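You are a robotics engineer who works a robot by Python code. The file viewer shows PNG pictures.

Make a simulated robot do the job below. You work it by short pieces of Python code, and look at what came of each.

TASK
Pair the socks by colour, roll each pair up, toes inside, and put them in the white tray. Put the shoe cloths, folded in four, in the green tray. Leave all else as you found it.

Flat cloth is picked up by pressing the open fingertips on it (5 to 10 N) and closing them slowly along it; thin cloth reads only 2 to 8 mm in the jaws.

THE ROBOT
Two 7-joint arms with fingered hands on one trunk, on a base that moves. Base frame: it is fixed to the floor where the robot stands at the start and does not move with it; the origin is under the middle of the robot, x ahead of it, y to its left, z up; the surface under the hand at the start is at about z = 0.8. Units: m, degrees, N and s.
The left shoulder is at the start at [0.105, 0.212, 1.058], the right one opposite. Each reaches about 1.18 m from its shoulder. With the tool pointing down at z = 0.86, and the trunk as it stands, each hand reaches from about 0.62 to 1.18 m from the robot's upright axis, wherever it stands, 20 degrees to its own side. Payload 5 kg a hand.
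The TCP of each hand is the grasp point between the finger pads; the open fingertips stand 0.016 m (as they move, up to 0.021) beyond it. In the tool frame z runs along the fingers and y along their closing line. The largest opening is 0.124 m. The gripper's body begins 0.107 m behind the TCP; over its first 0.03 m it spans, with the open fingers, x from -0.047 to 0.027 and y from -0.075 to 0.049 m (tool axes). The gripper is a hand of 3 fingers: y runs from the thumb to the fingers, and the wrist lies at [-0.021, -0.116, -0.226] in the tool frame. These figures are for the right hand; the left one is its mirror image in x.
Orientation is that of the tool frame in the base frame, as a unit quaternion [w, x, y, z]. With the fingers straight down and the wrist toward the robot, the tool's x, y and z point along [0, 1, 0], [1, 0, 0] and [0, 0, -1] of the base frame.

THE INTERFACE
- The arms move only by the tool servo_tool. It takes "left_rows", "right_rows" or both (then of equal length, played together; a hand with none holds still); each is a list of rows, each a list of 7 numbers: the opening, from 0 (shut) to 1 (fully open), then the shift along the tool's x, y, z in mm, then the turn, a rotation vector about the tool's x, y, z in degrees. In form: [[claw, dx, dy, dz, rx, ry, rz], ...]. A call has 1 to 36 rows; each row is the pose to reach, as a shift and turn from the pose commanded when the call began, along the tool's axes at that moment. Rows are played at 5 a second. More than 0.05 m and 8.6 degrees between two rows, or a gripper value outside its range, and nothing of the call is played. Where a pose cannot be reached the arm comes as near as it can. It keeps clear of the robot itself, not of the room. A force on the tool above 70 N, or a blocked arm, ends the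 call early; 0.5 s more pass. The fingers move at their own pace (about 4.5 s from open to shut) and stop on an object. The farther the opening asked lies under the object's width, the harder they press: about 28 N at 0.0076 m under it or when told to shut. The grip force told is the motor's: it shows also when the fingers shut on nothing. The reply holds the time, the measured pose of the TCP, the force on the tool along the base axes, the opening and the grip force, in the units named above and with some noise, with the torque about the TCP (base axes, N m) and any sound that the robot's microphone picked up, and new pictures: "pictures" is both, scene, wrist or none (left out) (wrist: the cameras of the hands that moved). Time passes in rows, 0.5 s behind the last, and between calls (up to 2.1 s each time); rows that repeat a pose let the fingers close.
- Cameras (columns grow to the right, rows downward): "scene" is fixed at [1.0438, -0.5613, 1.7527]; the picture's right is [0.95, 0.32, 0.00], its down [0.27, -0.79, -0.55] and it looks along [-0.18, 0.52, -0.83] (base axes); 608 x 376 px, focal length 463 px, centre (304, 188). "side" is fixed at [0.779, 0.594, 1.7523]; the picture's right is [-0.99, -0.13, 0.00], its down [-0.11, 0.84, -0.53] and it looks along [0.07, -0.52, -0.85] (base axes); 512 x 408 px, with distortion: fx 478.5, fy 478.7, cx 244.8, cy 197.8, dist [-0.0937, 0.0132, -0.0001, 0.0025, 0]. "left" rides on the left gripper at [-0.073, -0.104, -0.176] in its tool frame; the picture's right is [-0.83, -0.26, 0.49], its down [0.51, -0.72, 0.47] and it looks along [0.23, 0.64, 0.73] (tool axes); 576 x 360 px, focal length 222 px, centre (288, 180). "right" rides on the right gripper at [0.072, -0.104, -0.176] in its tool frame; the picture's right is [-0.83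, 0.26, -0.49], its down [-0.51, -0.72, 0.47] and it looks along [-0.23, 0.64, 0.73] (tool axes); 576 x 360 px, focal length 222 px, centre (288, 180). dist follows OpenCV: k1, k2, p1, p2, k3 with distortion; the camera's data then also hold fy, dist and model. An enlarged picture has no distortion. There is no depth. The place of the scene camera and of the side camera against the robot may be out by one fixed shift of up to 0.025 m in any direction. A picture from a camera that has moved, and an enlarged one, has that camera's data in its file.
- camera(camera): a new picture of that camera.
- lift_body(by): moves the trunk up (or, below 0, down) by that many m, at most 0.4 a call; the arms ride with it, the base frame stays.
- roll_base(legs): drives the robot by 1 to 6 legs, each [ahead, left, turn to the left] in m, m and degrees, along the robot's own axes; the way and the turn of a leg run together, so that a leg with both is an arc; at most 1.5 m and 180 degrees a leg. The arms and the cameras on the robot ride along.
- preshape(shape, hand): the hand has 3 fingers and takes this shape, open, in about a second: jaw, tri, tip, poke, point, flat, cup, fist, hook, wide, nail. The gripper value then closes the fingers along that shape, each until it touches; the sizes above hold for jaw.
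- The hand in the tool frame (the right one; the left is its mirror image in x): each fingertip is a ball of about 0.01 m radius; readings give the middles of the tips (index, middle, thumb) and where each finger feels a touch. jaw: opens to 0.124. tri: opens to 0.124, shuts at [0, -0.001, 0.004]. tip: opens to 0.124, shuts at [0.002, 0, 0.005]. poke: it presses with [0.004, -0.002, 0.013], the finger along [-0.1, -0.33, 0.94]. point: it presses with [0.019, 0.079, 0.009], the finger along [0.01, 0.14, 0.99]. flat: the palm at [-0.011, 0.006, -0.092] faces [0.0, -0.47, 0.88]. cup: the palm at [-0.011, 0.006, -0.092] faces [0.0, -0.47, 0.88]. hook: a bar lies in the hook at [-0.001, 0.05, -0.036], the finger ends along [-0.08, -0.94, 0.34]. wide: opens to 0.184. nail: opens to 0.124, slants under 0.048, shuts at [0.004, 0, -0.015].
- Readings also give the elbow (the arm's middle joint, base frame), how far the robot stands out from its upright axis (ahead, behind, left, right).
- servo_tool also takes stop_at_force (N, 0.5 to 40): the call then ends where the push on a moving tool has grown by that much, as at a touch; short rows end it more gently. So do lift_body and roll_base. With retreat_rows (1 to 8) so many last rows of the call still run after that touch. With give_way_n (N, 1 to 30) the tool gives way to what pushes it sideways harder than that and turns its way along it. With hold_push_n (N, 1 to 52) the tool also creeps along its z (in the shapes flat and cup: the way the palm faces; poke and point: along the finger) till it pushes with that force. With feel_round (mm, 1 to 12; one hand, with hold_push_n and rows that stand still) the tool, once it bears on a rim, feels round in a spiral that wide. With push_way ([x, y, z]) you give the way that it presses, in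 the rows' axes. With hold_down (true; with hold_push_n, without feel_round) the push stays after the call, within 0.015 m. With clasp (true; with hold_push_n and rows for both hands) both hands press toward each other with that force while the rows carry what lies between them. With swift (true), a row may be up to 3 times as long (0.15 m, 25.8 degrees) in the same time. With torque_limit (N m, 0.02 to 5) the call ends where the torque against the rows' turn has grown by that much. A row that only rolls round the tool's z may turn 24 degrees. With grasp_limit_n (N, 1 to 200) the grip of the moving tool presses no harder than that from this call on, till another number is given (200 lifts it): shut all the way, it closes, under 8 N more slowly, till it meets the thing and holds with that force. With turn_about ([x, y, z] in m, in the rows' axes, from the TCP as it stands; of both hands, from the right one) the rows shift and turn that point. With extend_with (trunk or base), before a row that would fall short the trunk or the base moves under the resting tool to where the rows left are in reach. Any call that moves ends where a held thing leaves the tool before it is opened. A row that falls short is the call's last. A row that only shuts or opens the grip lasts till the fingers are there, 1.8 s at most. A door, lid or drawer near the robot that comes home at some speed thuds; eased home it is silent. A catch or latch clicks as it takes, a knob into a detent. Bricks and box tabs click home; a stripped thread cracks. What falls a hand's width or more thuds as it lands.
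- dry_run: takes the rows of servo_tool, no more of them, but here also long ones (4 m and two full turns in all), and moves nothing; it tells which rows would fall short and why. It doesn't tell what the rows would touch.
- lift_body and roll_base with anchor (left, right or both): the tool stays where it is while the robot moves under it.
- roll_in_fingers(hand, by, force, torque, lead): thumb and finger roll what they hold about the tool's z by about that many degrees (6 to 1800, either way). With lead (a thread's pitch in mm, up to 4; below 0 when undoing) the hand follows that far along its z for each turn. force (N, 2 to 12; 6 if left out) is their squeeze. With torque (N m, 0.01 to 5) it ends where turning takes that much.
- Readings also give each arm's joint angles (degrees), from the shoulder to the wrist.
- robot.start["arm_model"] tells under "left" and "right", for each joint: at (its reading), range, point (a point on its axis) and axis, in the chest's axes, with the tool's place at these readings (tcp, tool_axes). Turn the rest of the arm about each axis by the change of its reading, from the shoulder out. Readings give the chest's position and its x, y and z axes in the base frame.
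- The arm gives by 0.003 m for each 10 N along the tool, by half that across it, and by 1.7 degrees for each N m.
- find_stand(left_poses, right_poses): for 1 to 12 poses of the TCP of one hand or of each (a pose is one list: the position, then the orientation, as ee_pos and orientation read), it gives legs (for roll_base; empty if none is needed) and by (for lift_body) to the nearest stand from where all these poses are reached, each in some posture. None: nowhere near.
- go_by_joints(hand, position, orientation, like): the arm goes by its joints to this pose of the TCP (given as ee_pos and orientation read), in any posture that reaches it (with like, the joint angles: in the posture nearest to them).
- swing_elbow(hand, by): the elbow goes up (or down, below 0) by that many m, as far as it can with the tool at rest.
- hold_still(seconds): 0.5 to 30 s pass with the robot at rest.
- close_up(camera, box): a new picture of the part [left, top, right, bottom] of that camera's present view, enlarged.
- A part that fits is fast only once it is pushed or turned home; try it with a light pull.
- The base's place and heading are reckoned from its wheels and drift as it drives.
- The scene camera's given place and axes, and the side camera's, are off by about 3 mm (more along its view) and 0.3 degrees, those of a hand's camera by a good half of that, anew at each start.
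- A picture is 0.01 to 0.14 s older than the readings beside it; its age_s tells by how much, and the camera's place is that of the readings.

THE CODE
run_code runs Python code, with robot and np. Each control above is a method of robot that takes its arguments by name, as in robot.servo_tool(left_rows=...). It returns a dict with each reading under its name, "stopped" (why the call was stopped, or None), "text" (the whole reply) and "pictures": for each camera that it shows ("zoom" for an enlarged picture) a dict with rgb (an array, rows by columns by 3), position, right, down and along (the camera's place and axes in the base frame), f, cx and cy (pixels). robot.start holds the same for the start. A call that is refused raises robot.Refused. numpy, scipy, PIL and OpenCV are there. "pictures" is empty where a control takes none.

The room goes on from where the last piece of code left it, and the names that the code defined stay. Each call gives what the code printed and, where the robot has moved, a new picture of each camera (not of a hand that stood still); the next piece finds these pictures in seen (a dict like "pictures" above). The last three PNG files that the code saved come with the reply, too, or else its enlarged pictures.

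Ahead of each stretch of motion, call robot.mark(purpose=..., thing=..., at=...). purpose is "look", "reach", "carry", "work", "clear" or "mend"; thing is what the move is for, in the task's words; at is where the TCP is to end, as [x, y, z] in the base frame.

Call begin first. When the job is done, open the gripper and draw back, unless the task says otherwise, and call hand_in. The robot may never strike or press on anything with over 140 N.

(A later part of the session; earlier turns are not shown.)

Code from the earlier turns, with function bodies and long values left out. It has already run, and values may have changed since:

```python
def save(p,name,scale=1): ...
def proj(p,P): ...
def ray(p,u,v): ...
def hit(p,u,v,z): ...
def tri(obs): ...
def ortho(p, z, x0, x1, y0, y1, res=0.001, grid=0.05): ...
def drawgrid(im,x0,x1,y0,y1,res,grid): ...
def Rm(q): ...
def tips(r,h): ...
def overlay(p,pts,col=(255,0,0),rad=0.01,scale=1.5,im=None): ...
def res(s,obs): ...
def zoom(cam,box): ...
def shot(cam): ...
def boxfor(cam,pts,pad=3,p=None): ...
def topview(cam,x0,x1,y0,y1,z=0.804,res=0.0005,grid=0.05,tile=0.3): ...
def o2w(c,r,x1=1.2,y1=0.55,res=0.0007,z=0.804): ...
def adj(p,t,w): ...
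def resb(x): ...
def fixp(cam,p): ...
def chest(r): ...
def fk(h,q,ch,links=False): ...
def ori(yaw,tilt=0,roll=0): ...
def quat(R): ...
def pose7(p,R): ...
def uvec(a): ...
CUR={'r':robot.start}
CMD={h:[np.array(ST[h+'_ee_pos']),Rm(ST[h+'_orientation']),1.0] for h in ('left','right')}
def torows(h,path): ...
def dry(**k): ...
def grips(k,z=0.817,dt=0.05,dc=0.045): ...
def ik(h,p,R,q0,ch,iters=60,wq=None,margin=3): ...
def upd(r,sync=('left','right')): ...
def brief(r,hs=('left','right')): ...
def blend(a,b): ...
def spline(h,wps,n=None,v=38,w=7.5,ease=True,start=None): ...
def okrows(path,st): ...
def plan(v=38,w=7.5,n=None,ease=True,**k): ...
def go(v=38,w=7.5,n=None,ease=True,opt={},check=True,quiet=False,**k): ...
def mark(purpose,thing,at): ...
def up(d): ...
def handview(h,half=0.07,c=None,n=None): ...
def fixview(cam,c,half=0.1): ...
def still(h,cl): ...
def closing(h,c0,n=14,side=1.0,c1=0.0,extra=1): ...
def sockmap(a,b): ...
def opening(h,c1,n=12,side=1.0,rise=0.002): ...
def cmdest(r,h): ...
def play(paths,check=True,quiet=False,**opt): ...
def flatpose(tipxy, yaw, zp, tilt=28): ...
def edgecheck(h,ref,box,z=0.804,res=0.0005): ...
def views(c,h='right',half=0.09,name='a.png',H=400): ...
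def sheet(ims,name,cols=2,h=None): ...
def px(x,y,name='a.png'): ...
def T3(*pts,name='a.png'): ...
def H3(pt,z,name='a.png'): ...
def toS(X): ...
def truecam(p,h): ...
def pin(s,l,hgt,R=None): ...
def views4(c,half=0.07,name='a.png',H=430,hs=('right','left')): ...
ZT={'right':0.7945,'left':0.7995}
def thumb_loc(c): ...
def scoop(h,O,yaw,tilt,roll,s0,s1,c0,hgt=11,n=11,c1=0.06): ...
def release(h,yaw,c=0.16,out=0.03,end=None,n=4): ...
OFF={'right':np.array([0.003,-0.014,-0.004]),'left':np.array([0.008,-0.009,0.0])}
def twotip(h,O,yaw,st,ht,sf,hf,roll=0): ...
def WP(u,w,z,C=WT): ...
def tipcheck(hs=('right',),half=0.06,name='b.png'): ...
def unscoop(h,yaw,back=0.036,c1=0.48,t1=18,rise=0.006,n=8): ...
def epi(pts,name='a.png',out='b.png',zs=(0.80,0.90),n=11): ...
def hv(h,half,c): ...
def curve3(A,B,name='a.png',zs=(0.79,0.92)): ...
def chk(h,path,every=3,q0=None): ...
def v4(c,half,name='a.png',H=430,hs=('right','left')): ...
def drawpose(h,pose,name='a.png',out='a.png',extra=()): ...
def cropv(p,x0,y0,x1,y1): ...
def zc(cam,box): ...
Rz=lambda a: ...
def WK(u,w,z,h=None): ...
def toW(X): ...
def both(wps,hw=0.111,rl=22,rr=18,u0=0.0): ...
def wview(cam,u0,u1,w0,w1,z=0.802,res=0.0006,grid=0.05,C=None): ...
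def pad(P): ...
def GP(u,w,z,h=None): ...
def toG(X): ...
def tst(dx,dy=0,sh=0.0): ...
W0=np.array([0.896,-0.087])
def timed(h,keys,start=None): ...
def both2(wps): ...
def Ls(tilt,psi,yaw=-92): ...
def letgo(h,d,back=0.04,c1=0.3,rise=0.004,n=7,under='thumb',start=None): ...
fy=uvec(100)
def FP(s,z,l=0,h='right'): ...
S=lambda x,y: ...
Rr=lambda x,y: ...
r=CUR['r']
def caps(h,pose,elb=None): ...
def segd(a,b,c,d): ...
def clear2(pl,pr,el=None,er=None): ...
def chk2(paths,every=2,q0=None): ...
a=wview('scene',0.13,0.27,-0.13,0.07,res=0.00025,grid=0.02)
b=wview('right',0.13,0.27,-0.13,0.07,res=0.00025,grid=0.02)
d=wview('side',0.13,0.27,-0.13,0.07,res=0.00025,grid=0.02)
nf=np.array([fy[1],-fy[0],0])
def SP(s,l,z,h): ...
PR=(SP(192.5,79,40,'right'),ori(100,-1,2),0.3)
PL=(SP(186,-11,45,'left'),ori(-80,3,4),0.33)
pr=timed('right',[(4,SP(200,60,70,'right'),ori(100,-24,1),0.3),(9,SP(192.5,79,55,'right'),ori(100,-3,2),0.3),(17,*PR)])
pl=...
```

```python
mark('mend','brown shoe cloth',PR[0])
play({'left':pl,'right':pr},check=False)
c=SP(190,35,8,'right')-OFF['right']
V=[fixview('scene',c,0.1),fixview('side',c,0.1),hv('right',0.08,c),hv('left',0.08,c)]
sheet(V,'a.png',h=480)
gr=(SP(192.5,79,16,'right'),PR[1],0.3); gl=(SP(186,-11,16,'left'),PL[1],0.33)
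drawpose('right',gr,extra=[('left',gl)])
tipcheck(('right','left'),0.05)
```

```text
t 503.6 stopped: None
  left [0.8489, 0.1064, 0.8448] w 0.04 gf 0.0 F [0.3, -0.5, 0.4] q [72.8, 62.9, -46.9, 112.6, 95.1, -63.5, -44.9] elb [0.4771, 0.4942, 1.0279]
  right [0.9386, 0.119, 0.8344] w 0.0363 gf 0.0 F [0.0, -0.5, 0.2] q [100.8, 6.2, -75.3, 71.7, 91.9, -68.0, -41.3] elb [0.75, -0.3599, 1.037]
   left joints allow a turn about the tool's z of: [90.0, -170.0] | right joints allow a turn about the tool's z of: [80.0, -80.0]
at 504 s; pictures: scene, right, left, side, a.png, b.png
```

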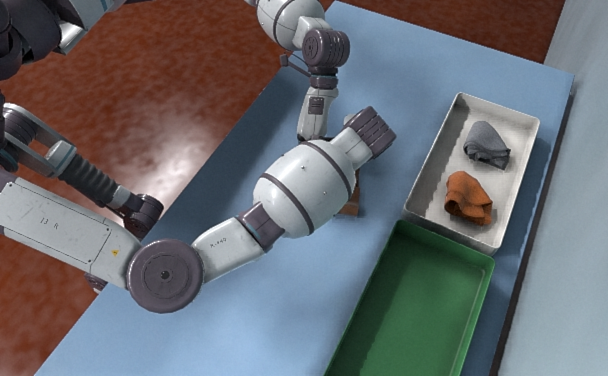

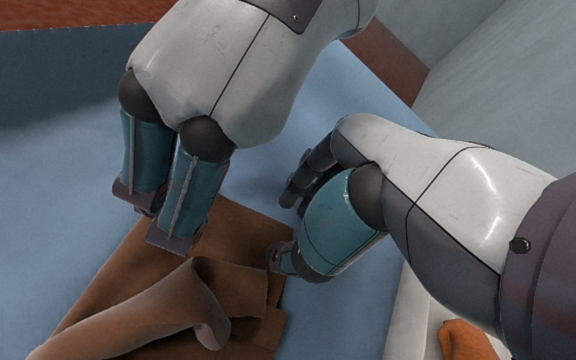

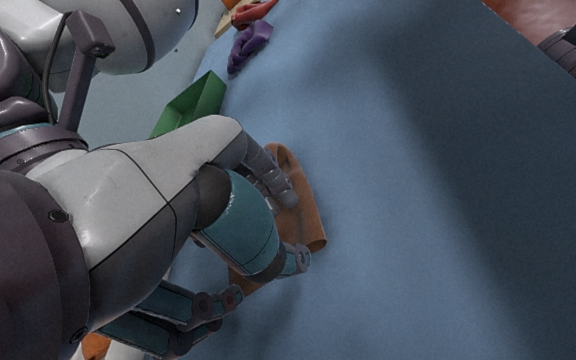

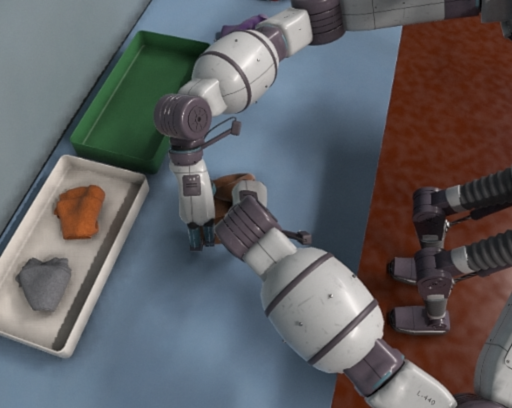

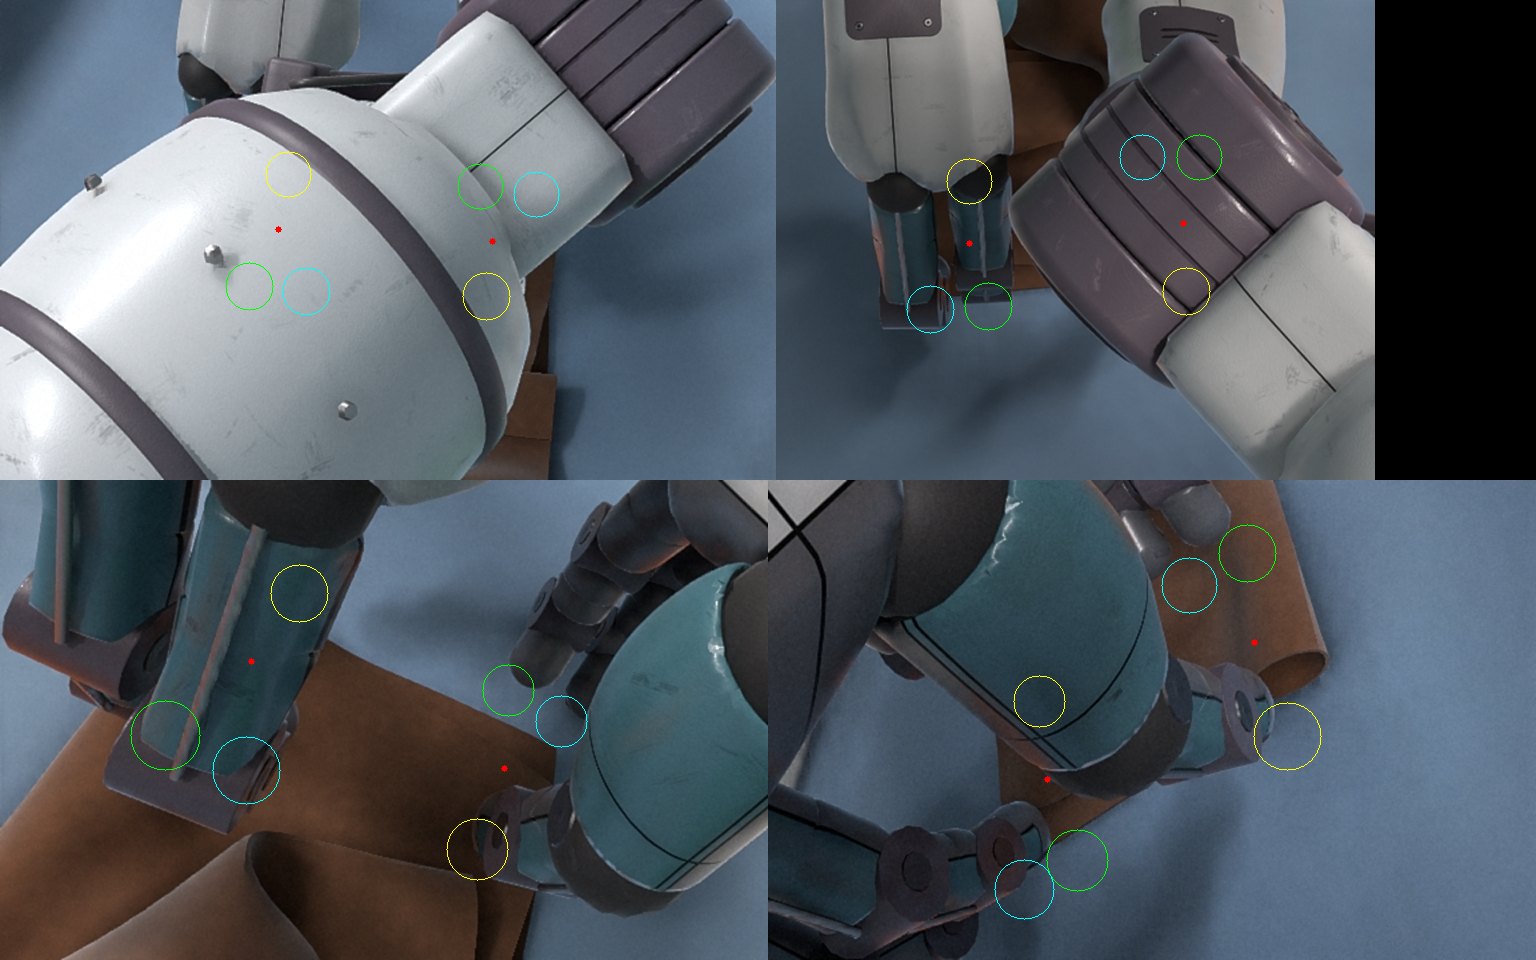

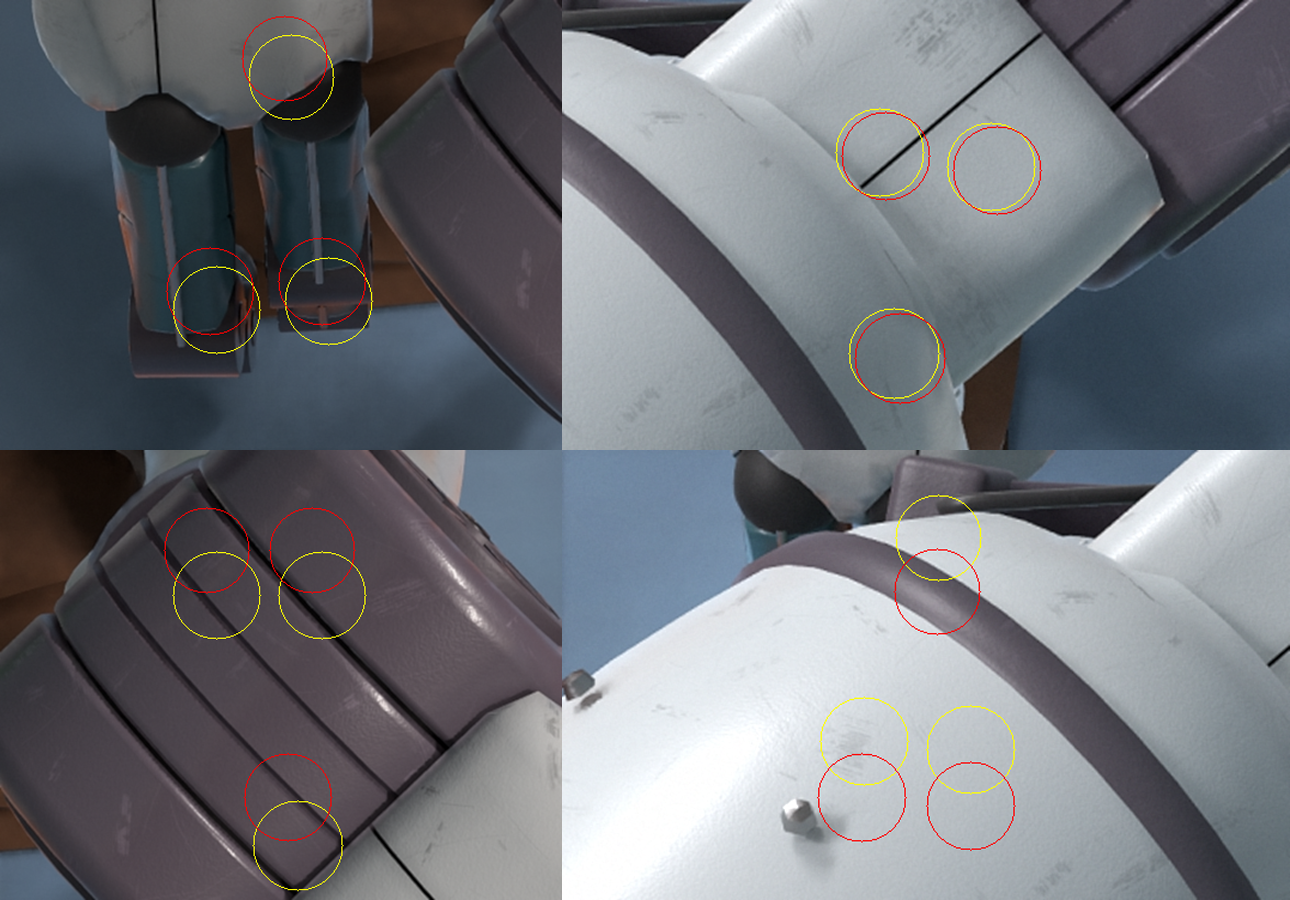

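```python
def toS(X): d=np.array(X)-np.array([W0[0],W0[1],0.8]); return np.round([d@fy*1000,d@nf*1000,d[2]*1000],1)
for pt in [(330,645),(440,697),(553,738),(552,790)]: print('R',toS(H3(pt,0.7985)),toS(H3(pt,0.801)))
for pt in [(1275,700),(1300,690),(1120,800),(1050,838)]: print('L',toS(H3(pt,0.7975)),toS(H3(pt,0.801)))
print('L extreme',toS(H3((1327,662),0.808)),'top',toS(H3((1290,655),0.818)))
print(ZT,OFF)
```

```text
R [209.1   6.8  -1.5] [207.8   6.8   1. ]
R [211.3  50.   -1.5] [209.9  49.5   1. ]
R [218.5  96.8  -1.5] [217.1  95.8   1. ]
R [198.9 102.4  -1.5] [197.8 101.4   1. ]
L [200.7  -6.6  -2.5] [202.3  -8.1   1. ]
L [201.7 -15.7  -2.5] [203.3 -17.1   1. ]
L [205.7  58.8  -2.5] [207.3  56.2   1. ]
L [205.9  90.9  -2.5] [207.5  87.9   1. ]
L extreme [202.8 -30.7   8. ] top [200.4 -24.3  18. ]
{'right': 0.7945, 'left': 0.7995} {'right': array([-0.002,  0.003, -0.003]), 'left': array([-0.004,  0.013,  0.003])}
at 504 s; pictures: none, as the robot has not moved
```

```python
mark('reach','brown shoe cloth',SP(196,79,16,'right'))
go(v=8,left=[(SP(182.5,-11,20,'left'),PL[1],0.33)],right=[(SP(196,79,20,'right'),PR[1],0.3)],quiet=True)
r=play({'left':still('left',[0.33]*3)+closing('left',0.33,10,1.0),'right':still('right',[0.3]*3)+closing('right',0.3,10,-1.0)},check=False,hold_push_n=6)
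c=SP(180,35,15,'right')-OFF['right']
V=[fixview('side',c,0.1),hv('right',0.08,c),hv('left',0.08,c)]
sheet(V,'a.png',h=480)
print(r['left_fingertips'],r['right_fingertips'])
```

```text
t 508.4 stopped: None
  left [0.8527, 0.0863, 0.8191] w 0.0047 gf 28.5 F [2.3, 0.6, 7.6] q [71.6, 60.2, -48.0, 111.7, 92.0, -62.1, -44.2] elb [0.4851, 0.483, 1.0098]
  right [0.9392, 0.1078, 0.8103] w 0.0062 gf 27.8 F [-1.2, -0.4, 7.8] q [98.7, 7.1, -75.1, 71.4, 91.1, -67.4, -43.1] elb [0.7441, -0.3669, 1.0209]
   left_mean force: [2.06, 0.61, 7.09] | right_mean force: [-1.73, 0.2, 7.13] | left joints allow a turn about the tool's z of: [80.0, -130.0] | right joints allow a turn about the tool's z of: [80.0, -80.0]
[[-0.0088, 0.012, 0.0046], [0.0145, 0.0064, 0.0016], [-0.0006, -0.0046, 0.0005]] [[0.009, 0.0127, 0.0043], [-0.0155, 0.0091, 0.0037], [0.0008, -0.0049, 0.0007]]
at 509 s; pictures: scene, right, left, side, a.png
```

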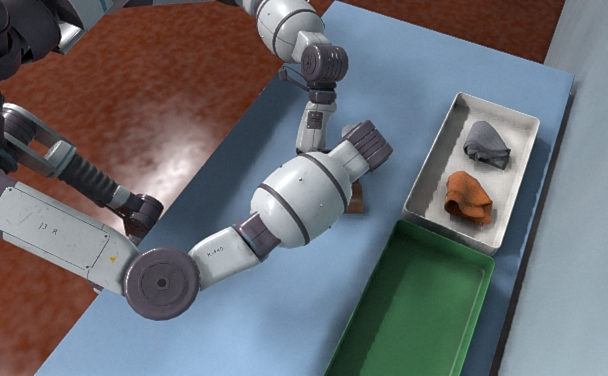

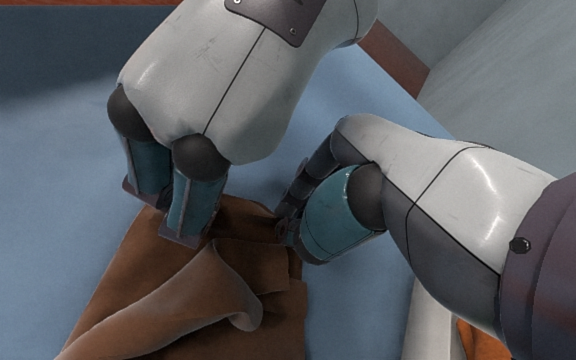

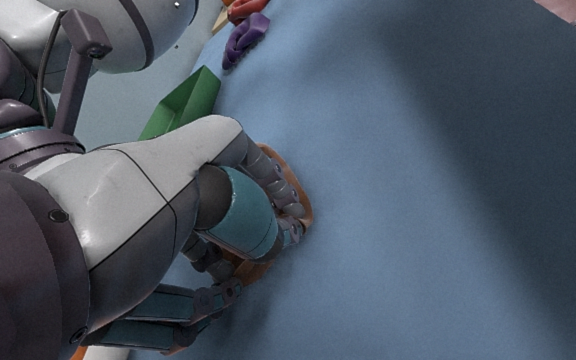

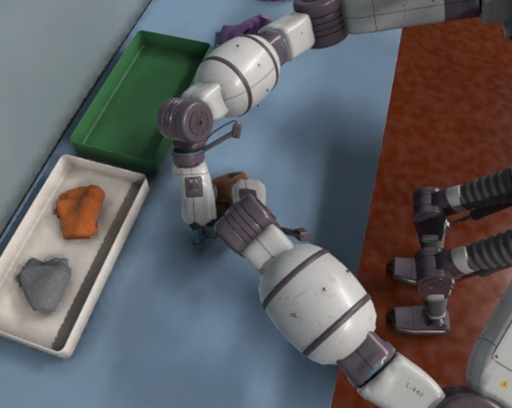

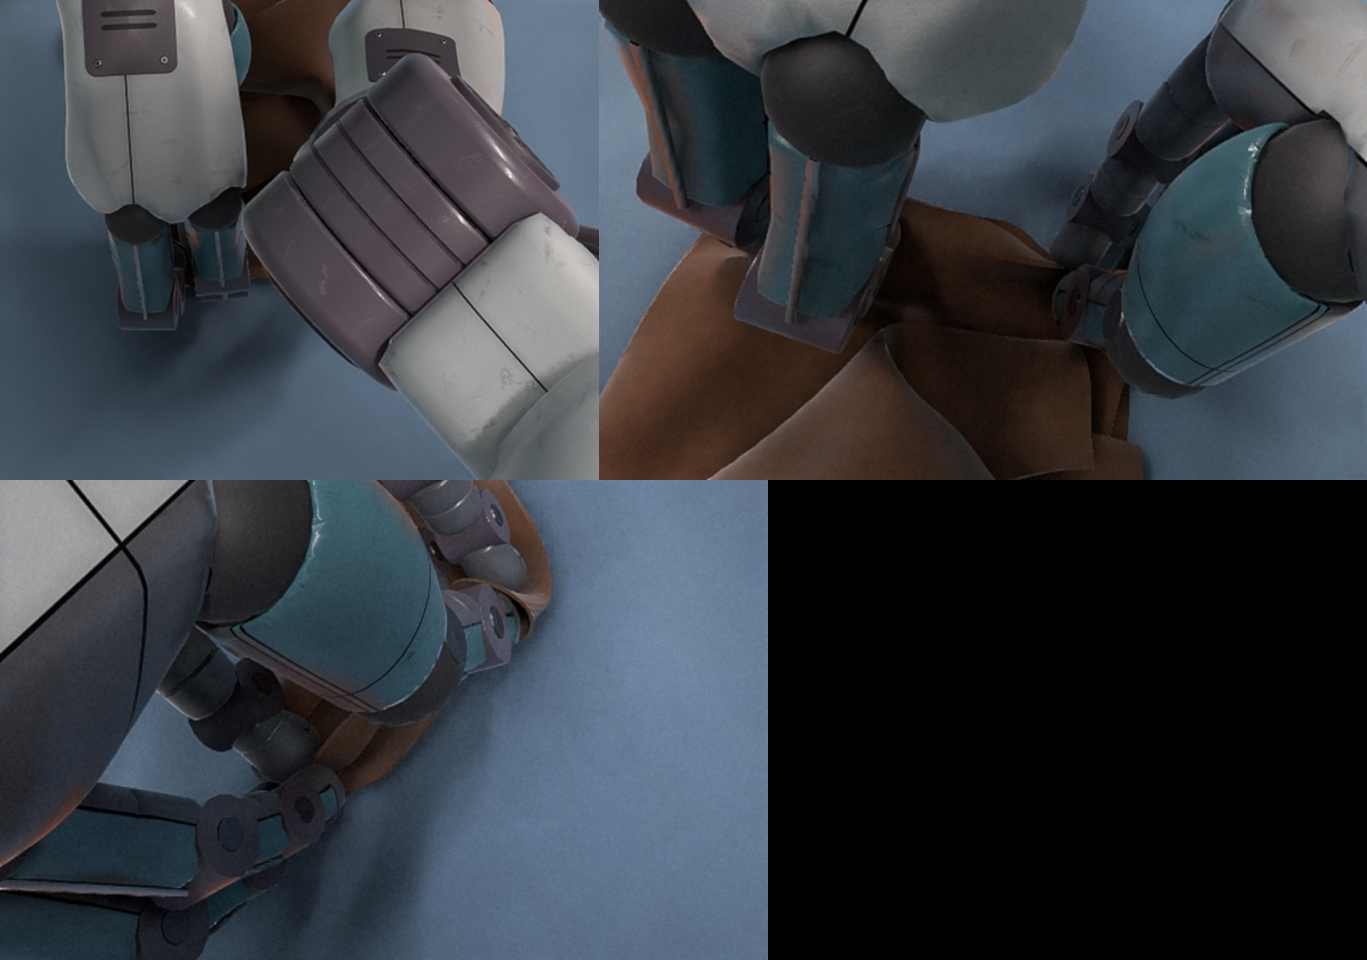

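```python
mark('carry','brown shoe cloth',SP(170,79,70,'right'))
pL,RL,_=CMD['left']; pR,RR,_=CMD['right']; print(toS(pL-OFF['left']),toS(pR-OFF['right']))
r=go(v=14,left=[(SP(164,-12,70,'left'),ori(-80,3,4),0)],right=[(SP(170,80,70,'right'),ori(100,-1,2),0)])
c=SP(165,35,50,'right')-OFF['right']
V=[fixview('side',c,0.1),fixview('scene',c,0.1),hv('right',0.08,c),hv('left',0.08,c)]
sheet(V,'a.png',h=480)
print(r['left_fingertips'],r['right_fingertips'])
```

```text
[164.6 -11.1  13.9] [181.  78.  11.]
t 511.2 stopped: None
  left [0.8525, 0.0861, 0.8678] w 0.0037 gf 28.0 F [4.1, 0.1, 0.4] q [74.7, 60.8, -46.0, 113.6, 93.7, -65.8, -41.1] elb [0.4919, 0.4848, 1.0239]
  right [0.9434, 0.0971, 0.8627] w 0.0015 gf 27.7 F [-3.7, -1.0, -0.1] q [101.4, 8.2, -72.8, 73.9, 92.1, -70.9, -40.8] elb [0.7519, -0.3768, 1.0431]
   left joints allow a turn about the tool's z of: [90.0, -170.0] | right joints allow a turn about the tool's z of: [80.0, -100.0]
[[-0.0101, 0.0112, 0.0063], [0.0151, 0.0063, 0.0028], [0.0001, -0.0041, 0.0013]] [[0.0111, 0.0109, 0.0052], [-0.015, 0.0071, 0.0035], [0.0026, -0.0048, 0.0017]]
at 511 s; pictures: scene, right, left, side, a.png
```

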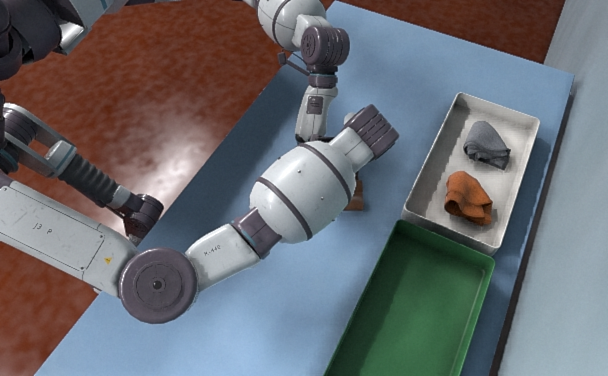

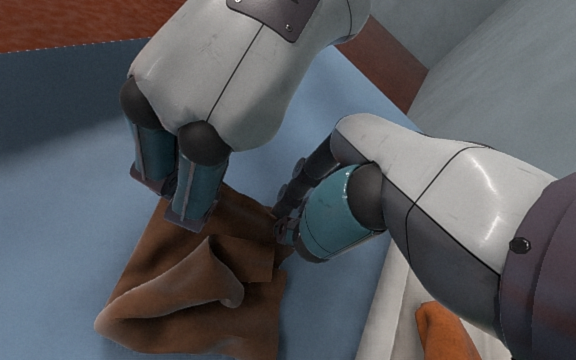

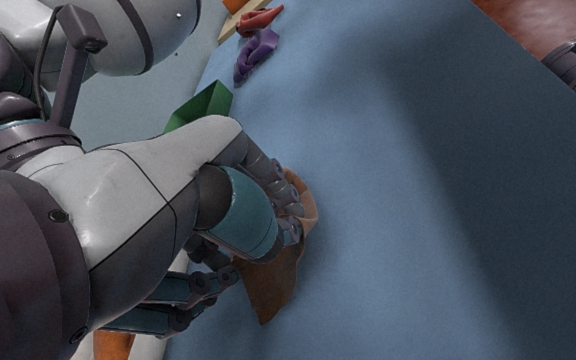

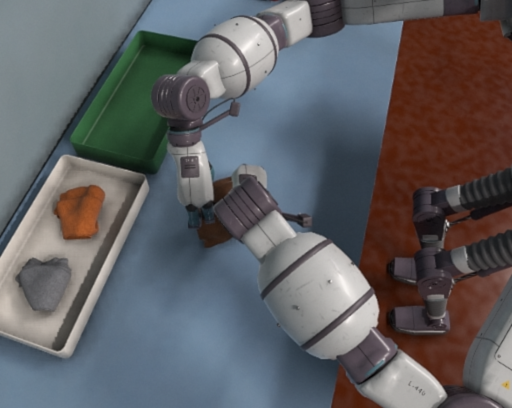

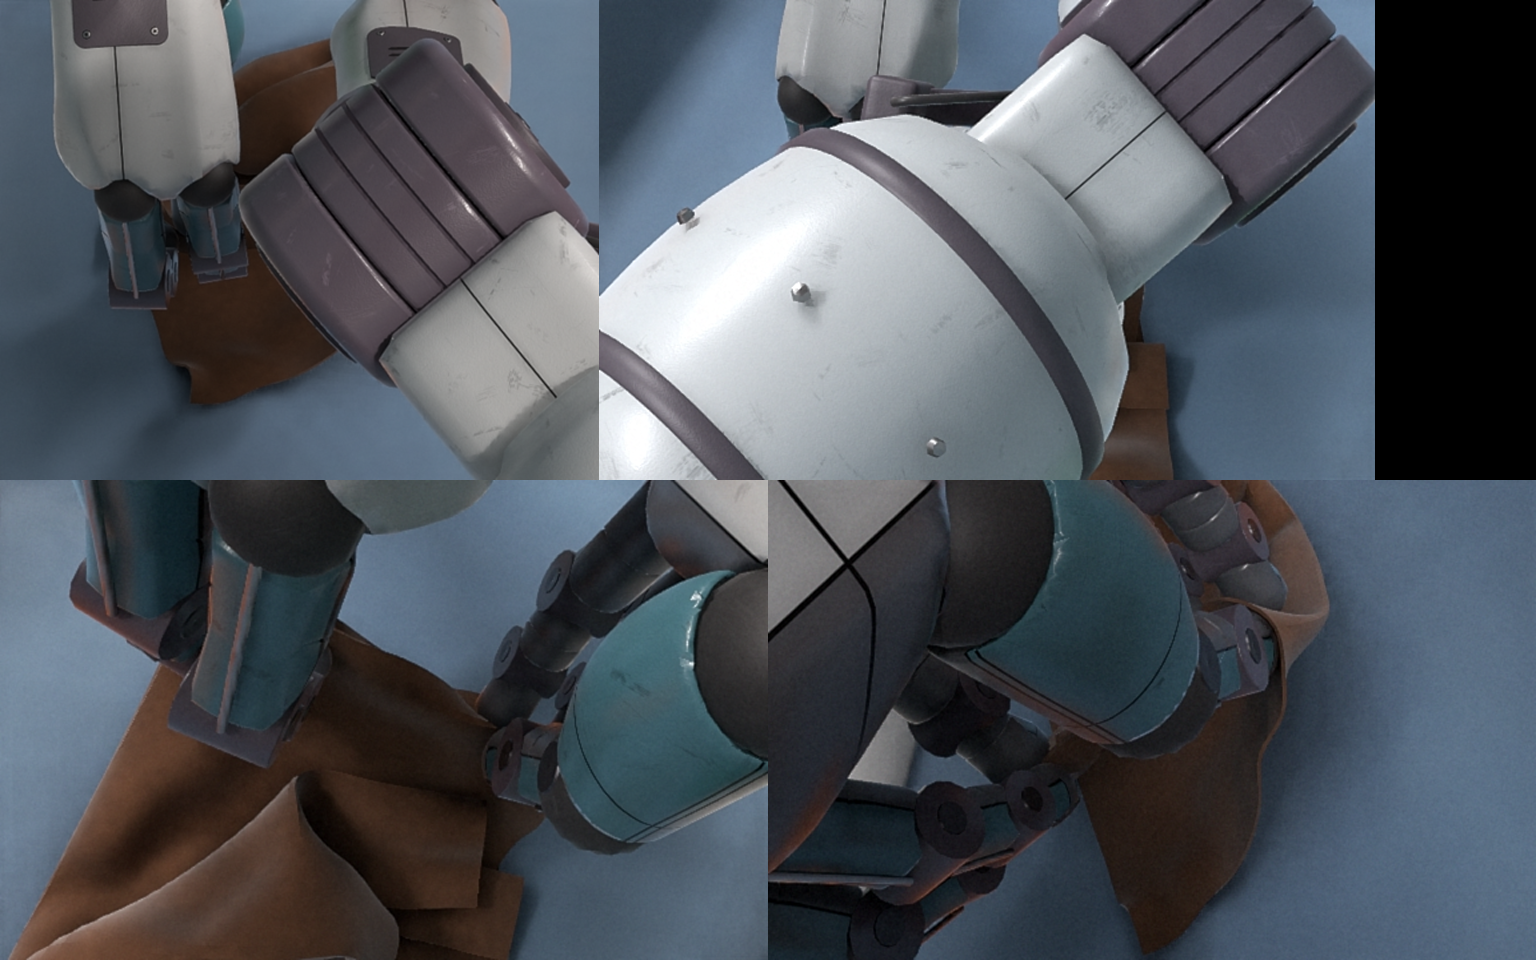

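```python
for pt in [(192,403),(260,393),(330,352),(160,345),(155,318),(175,366)]: print('side',toS(H3(pt,0.80)))
for pt in [(1147,953),(1190,915),(1240,860),(1082,785),(1118,905)]: print('L',toS(H3(pt,0.80)))
A=hv('left',0.06,SP(200,50,15,'right')-OFF['right']); B=fixview('side',SP(200,60,5,'right')-OFF['right'],0.05)
sheet([A,B],'b.png',h=520)
```

```text
side [217.1  84.4   0. ]
side [213.5  55.4   0. ]
side [195.   25.1   0. ]
side [189.   98.4   0. ]
side [175.8 100.8   0. ]
side [199.3  91.8   0. ]
L [216.  88.   0.]
L [210.8  67.1   0. ]
L [201.7  42.4   0. ]
L [145.8 110.8   0. ]
L [197.   98.6   0. ]
at 511 s; pictures: b.png
```

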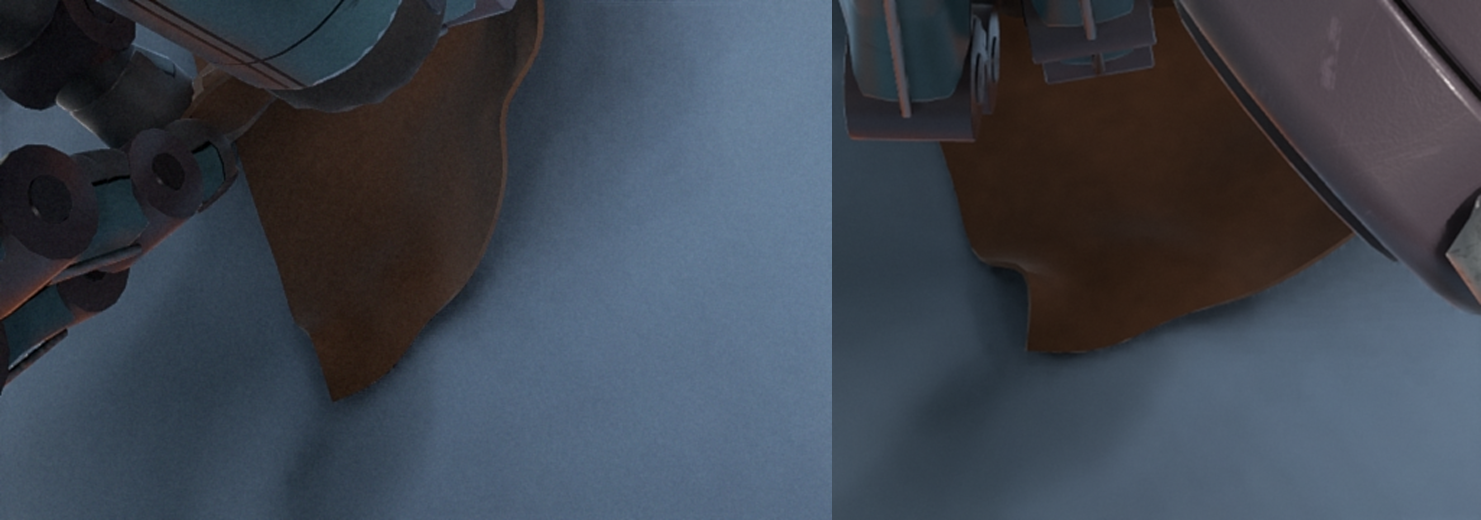

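```python
mark('mend','brown shoe cloth',SP(187,75,20,'right'))
r=go(v=14,left=[(SP(166,-13,26,'left'),ori(-80,3,4),0)],right=[(SP(187,75,21,'right'),ori(100,-1,2),0)])
c=SP(185,60,10,'right')-OFF['right']
V=[fixview('side',c,0.07),hv('right',0.07,c),hv('left',0.07,c)]
sheet(V,'a.png',h=480)
```

```text
t 512.8 stopped: None
  left [0.8507, 0.0877, 0.8262] w 0.0037 gf 28.2 F [2.1, 0.8, 0.3] q [71.5, 60.3, -46.9, 112.4, 92.0, -63.2, -43.6] elb [0.484, 0.4829, 1.0101]
  right [0.9354, 0.1133, 0.8155] w 0.0015 gf 27.9 F [-1.9, -1.1, 0.2] q [98.9, 6.7, -74.7, 72.1, 90.3, -68.0, -41.9] elb [0.7451, -0.364, 1.0221]
   left joints allow a turn about the tool's z of: [80.0, -140.0] | right joints allow a turn about the tool's z of: [70.0, -90.0]
at 513 s; pictures: scene, right, left, side, a.png
```

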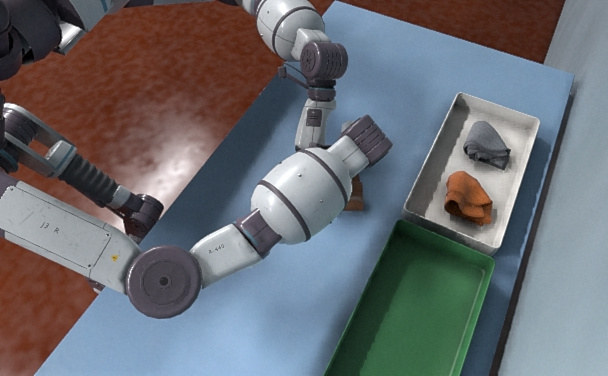

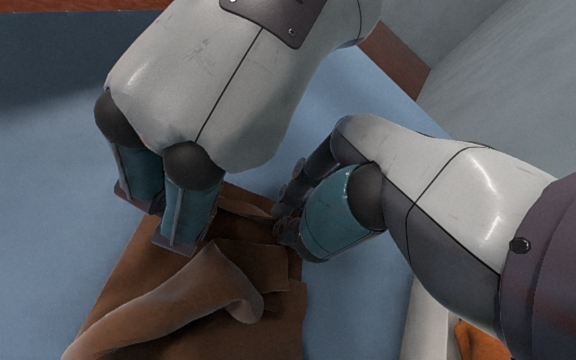

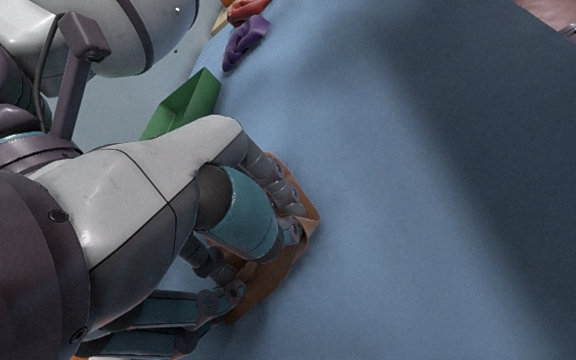

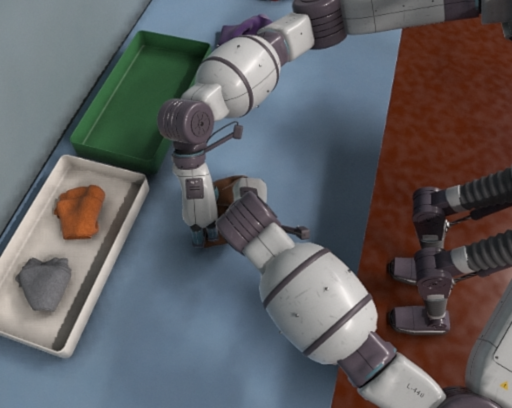

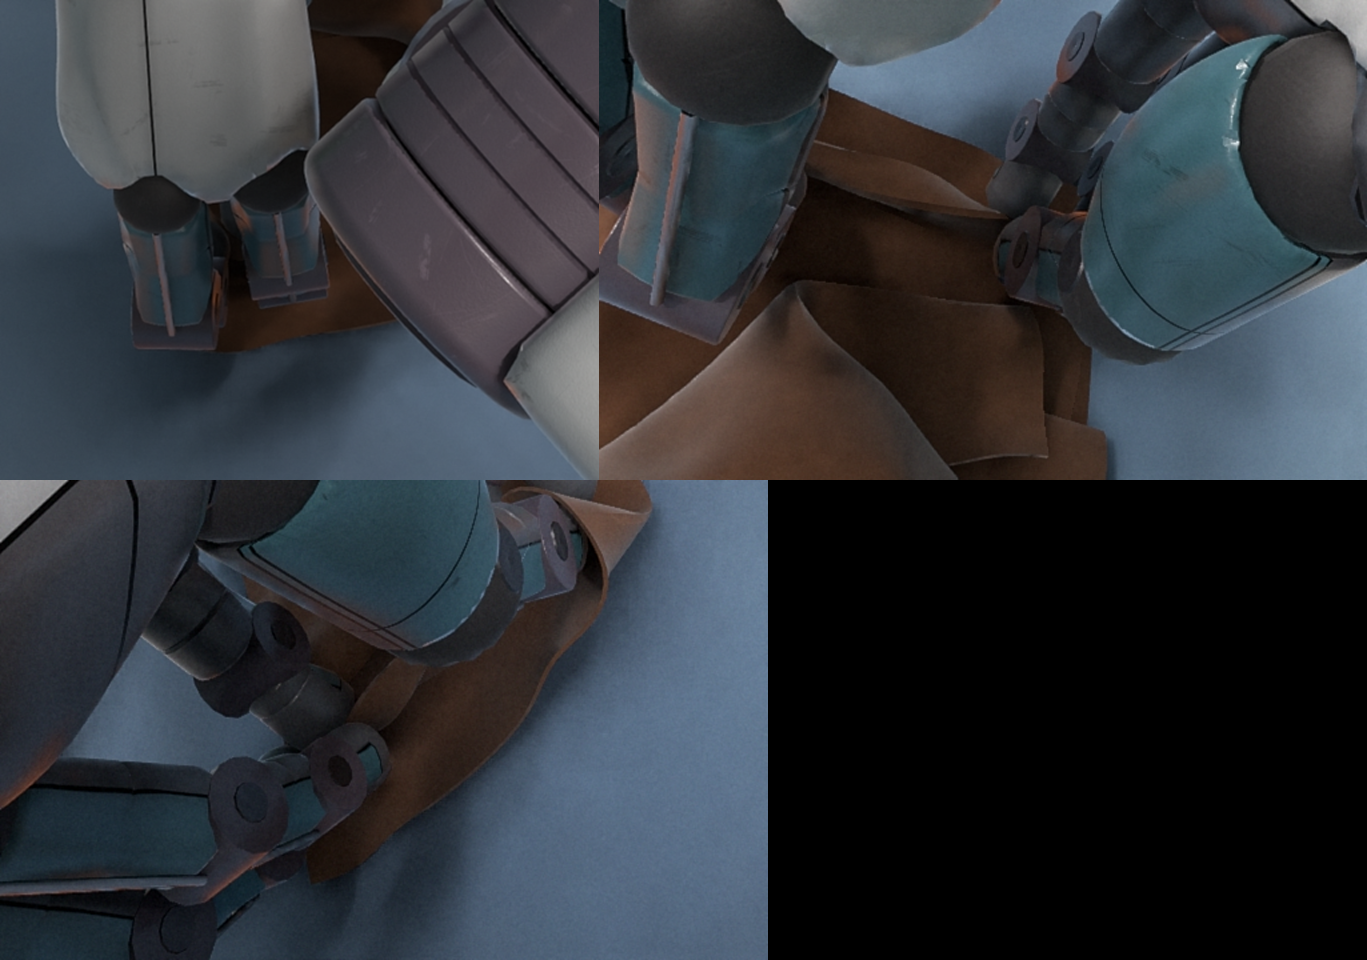

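```python
for pt in [(1035,308),(920,295),(800,283)]: print('R flap',toS(H3(pt,0.812)),toS(H3(pt,0.82)))
for pt in [(835,92),(900,122),(985,150),(1090,345),(1087,420)]: print('R edge',toS(H3(pt,0.80)))
for pt in [(220,351),(300,335),(395,321)]: print('side',toS(H3(pt,0.80)))
for pt in [(312,882),(390,838),(470,775),(530,710)]: print('L',toS(H3(pt,0.80)))
```

```text
R flap [171.2  79.9  12. ] [167.6  76.9  20. ]
R flap [159.9  48.   12. ] [156.7  46.3  20. ]
R flap [149.2  19.   12. ] [146.5  18.5  20. ]
R edge [209.5   1.8   0. ]
R edge [211.2  23.4   0. ]
R edge [217.4  51.9   0. ]
R edge [174.1 105.    0. ]
R edge [153.6 109.7   0. ]
side [217.1  84.6   0. ]
side [212.8  61.3   0. ]
side [209.3  33.4   0. ]
L [214.2  99.1   0. ]
L [212.9  68.5   0. ]
L [207.5  38.4   0. ]
L [199.3  15.3   0. ]
at 513 s; pictures: none, as the robot has not moved
```

```python
mark('mend','brown shoe cloth',SP(185,77,20,'right'))
r=play({'right':timed('right',[(3,SP(190,76,21,'right'),ori(100,-1,2),0.15),(10,SP(185,77,20.5,'right'),ori(100,-1.5,2),0.46)])},check=False)
c=SP(185,70,10,'right')-OFF['right']
V=[fixview('side',c,0.07),hv('right',0.07,c),hv('left',0.07,c)]
sheet(V,'a.png',h=480); print(r['right_fingertips'])
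```

```text
t 516.3 stopped: None
  right [0.938, 0.1111, 0.8149] w 0.0521 gf 0.0 F [-0.5, -0.5, 0.1] q [99.0, 6.7, -74.8, 71.9, 90.1, -68.3, -42.0] elb [0.7448, -0.3638, 1.0229]
   right joints allow a turn about the tool's z of: [70.0, -80.0]
[[0.0078, 0.0381, 0.0052], [-0.0165, 0.0372, 0.0047], [0.0002, -0.0377, 0.0035]]
at 517 s; pictures: scene, right, side, a.png
```

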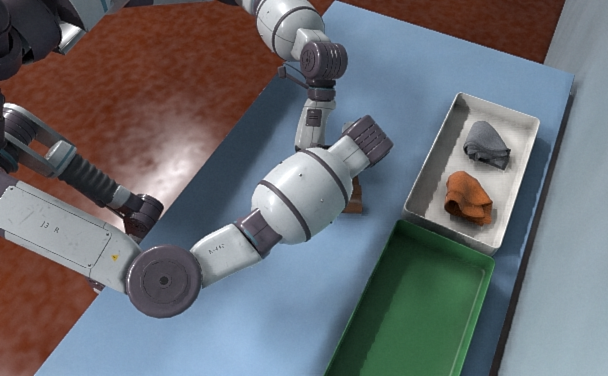

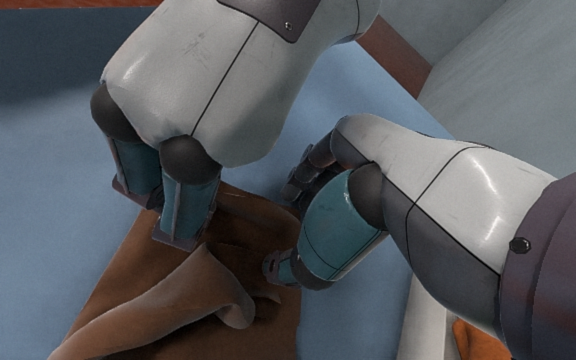

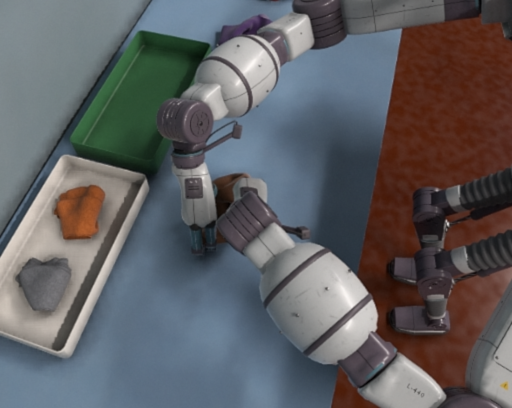

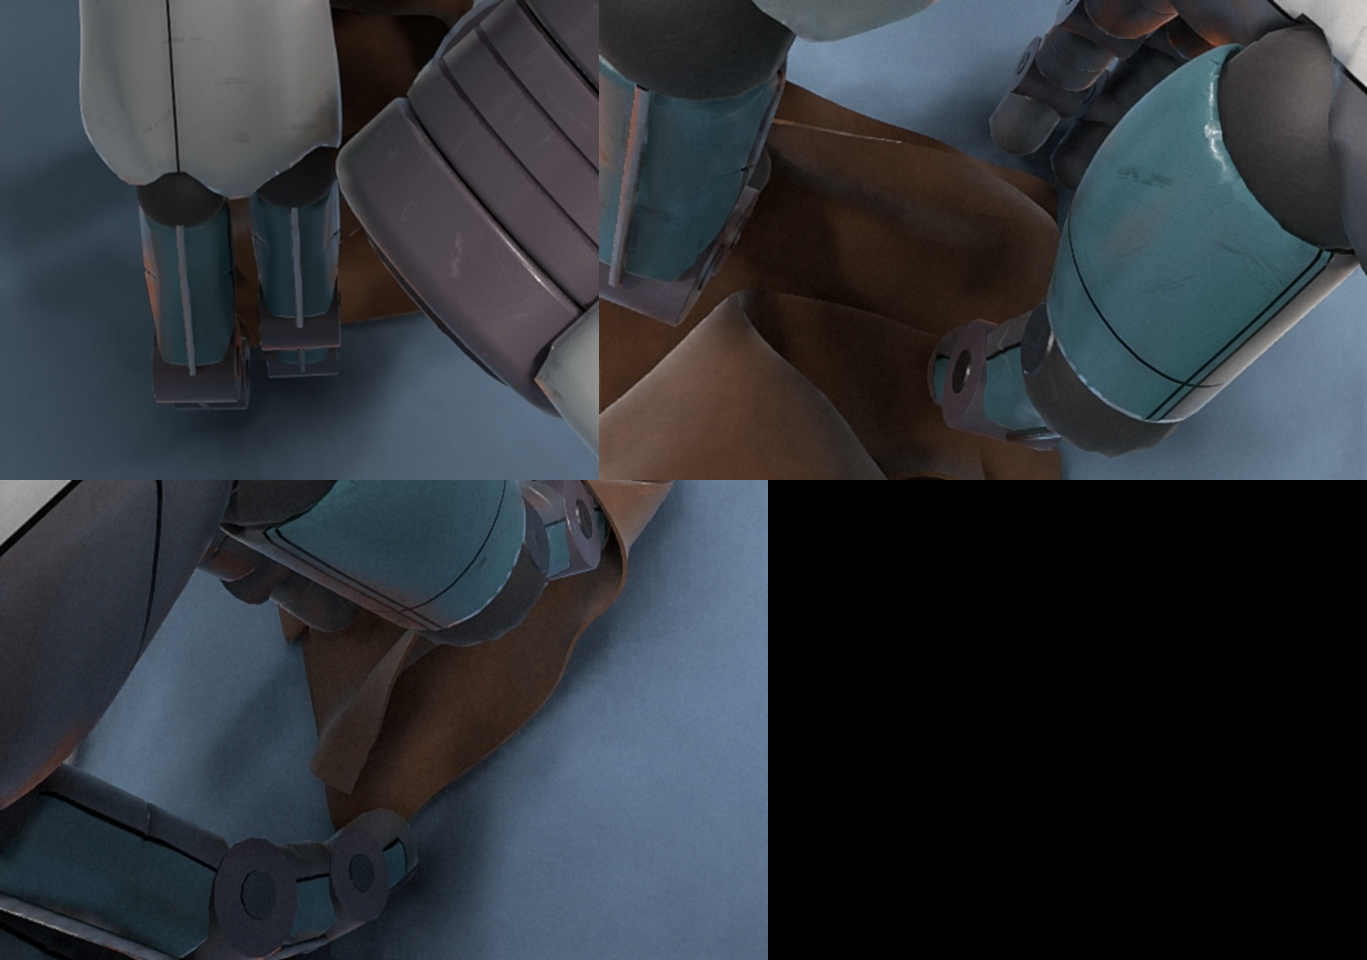

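```python
mark('reach','brown shoe cloth',SP(160,77,16,'right'))
go(n=3,right=[(SP(187.5,77,19.5,'right'),ori(100,-4,1),0.48)],quiet=True)
r=play({'right':still('right',[0.48]*3)},check=False,hold_push_n=6); print(r['right_fingertips']); print([toS(t-OFF['right']+up(0.0025)) for t in tips(r,'right')])
c=SP(185,70,10,'right')-OFF['right']
V=[hv('right',0.07,c),hv('left',0.07,c)]
sheet(V,'a.png',h=480)
```

```text
t 519.5 stopped: None
  right [0.9371, 0.1139, 0.8122] w 0.0586 gf 0.0 F [-0.2, -1.2, 5.4] q [99.6, 6.0, -75.8, 71.9, 88.4, -68.5, -40.7] elb [0.747, -0.358, 1.0262]
   left_mean force: [0.04, -0.12, 0.41] | right_mean force: [-0.24, -0.66, 3.92] | right_touch: [[0.0142, 0.0413, 0.0162], [-0.0197, 0.0375, 0.0158], -] | right joints allow a turn about the tool's z of: [70.0, -80.0]
[[0.008, 0.0389, 0.005], [-0.0143, 0.0391, 0.0049], [0.0005, -0.0392, 0.0037]]
[array([225.9,  68.6,  10.5]), array([226.2,  90.9,  10.2]), array([148.1,  76.3,  16.4])]
at 519 s; pictures: scene, right, side, a.png
```

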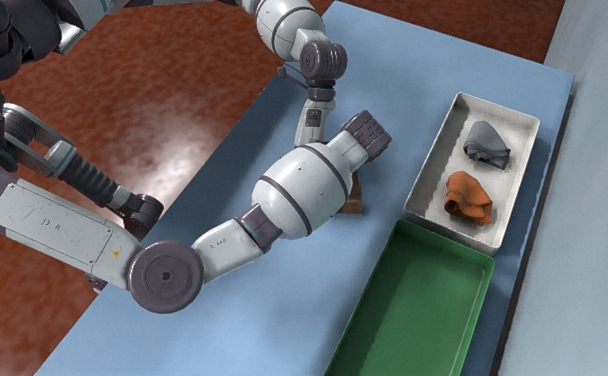

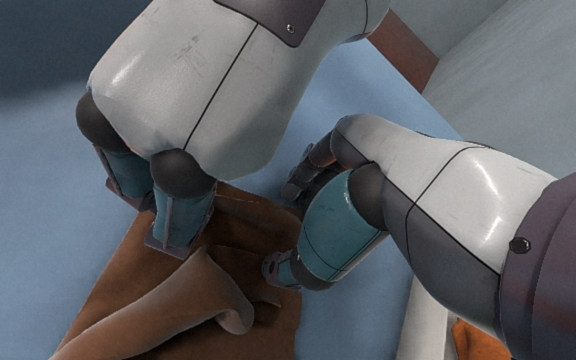

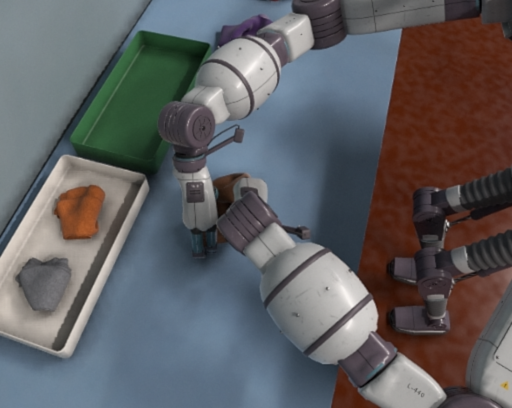

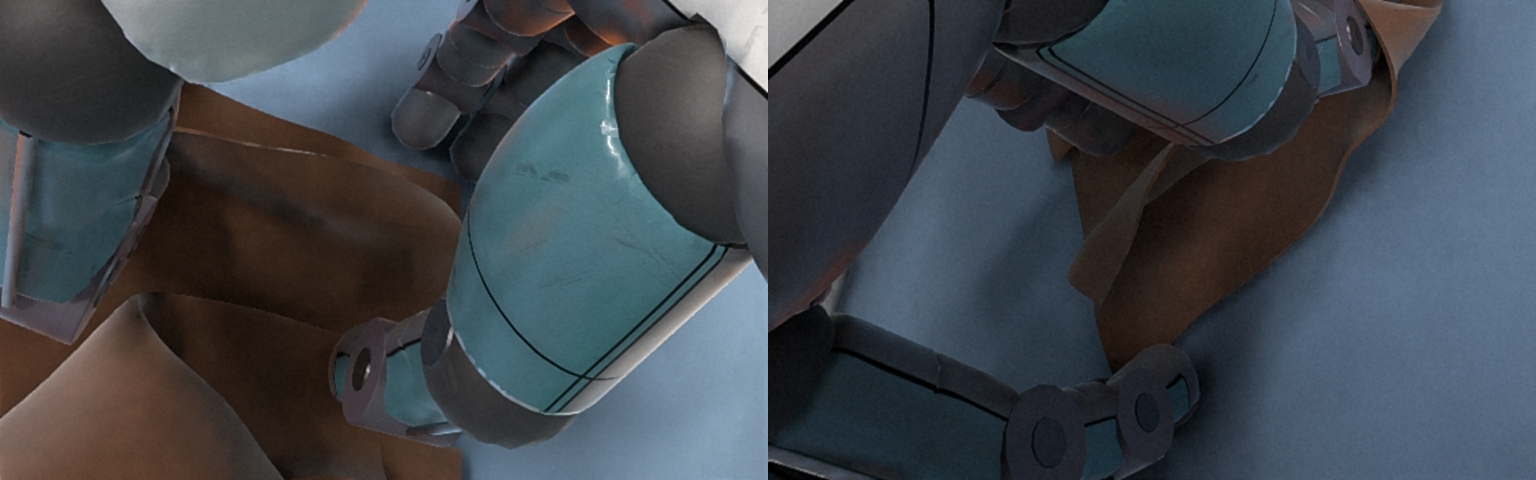

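```python
r=play({'right':closing('right',0.48,14,-1.0,extra=2)},check=False,hold_push_n=5); print(r['right_fingertips'])
c=SP(165,70,15,'right')-OFF['right']
V=[hv('right',0.07,c),hv('left',0.07,c),fixview('side',c,0.07)]
sheet(V,'a.png',h=480)
```

```text
t 523.2 stopped: None
  right [0.9417, 0.0876, 0.81] w 0.0124 gf 28.2 F [0.8, 0.7, 6.4] q [99.1, 8.4, -75.2, 73.5, 88.6, -69.3, -41.7] elb [0.745, -0.3791, 1.0229]
   left_mean force: [0.24, -0.19, 0.4] | right_mean force: [-0.14, 0.57, 5.8] | right_touch: [[0.0142, 0.0143, 0.0154], -, -] | right joints allow a turn about the tool's z of: [80.0, -100.0]
[[0.0085, 0.0142, 0.0039], [-0.0162, 0.0146, 0.003], [0.0023, -0.0055, 0.0003]]
at 523 s; pictures: scene, right, side, a.png
```

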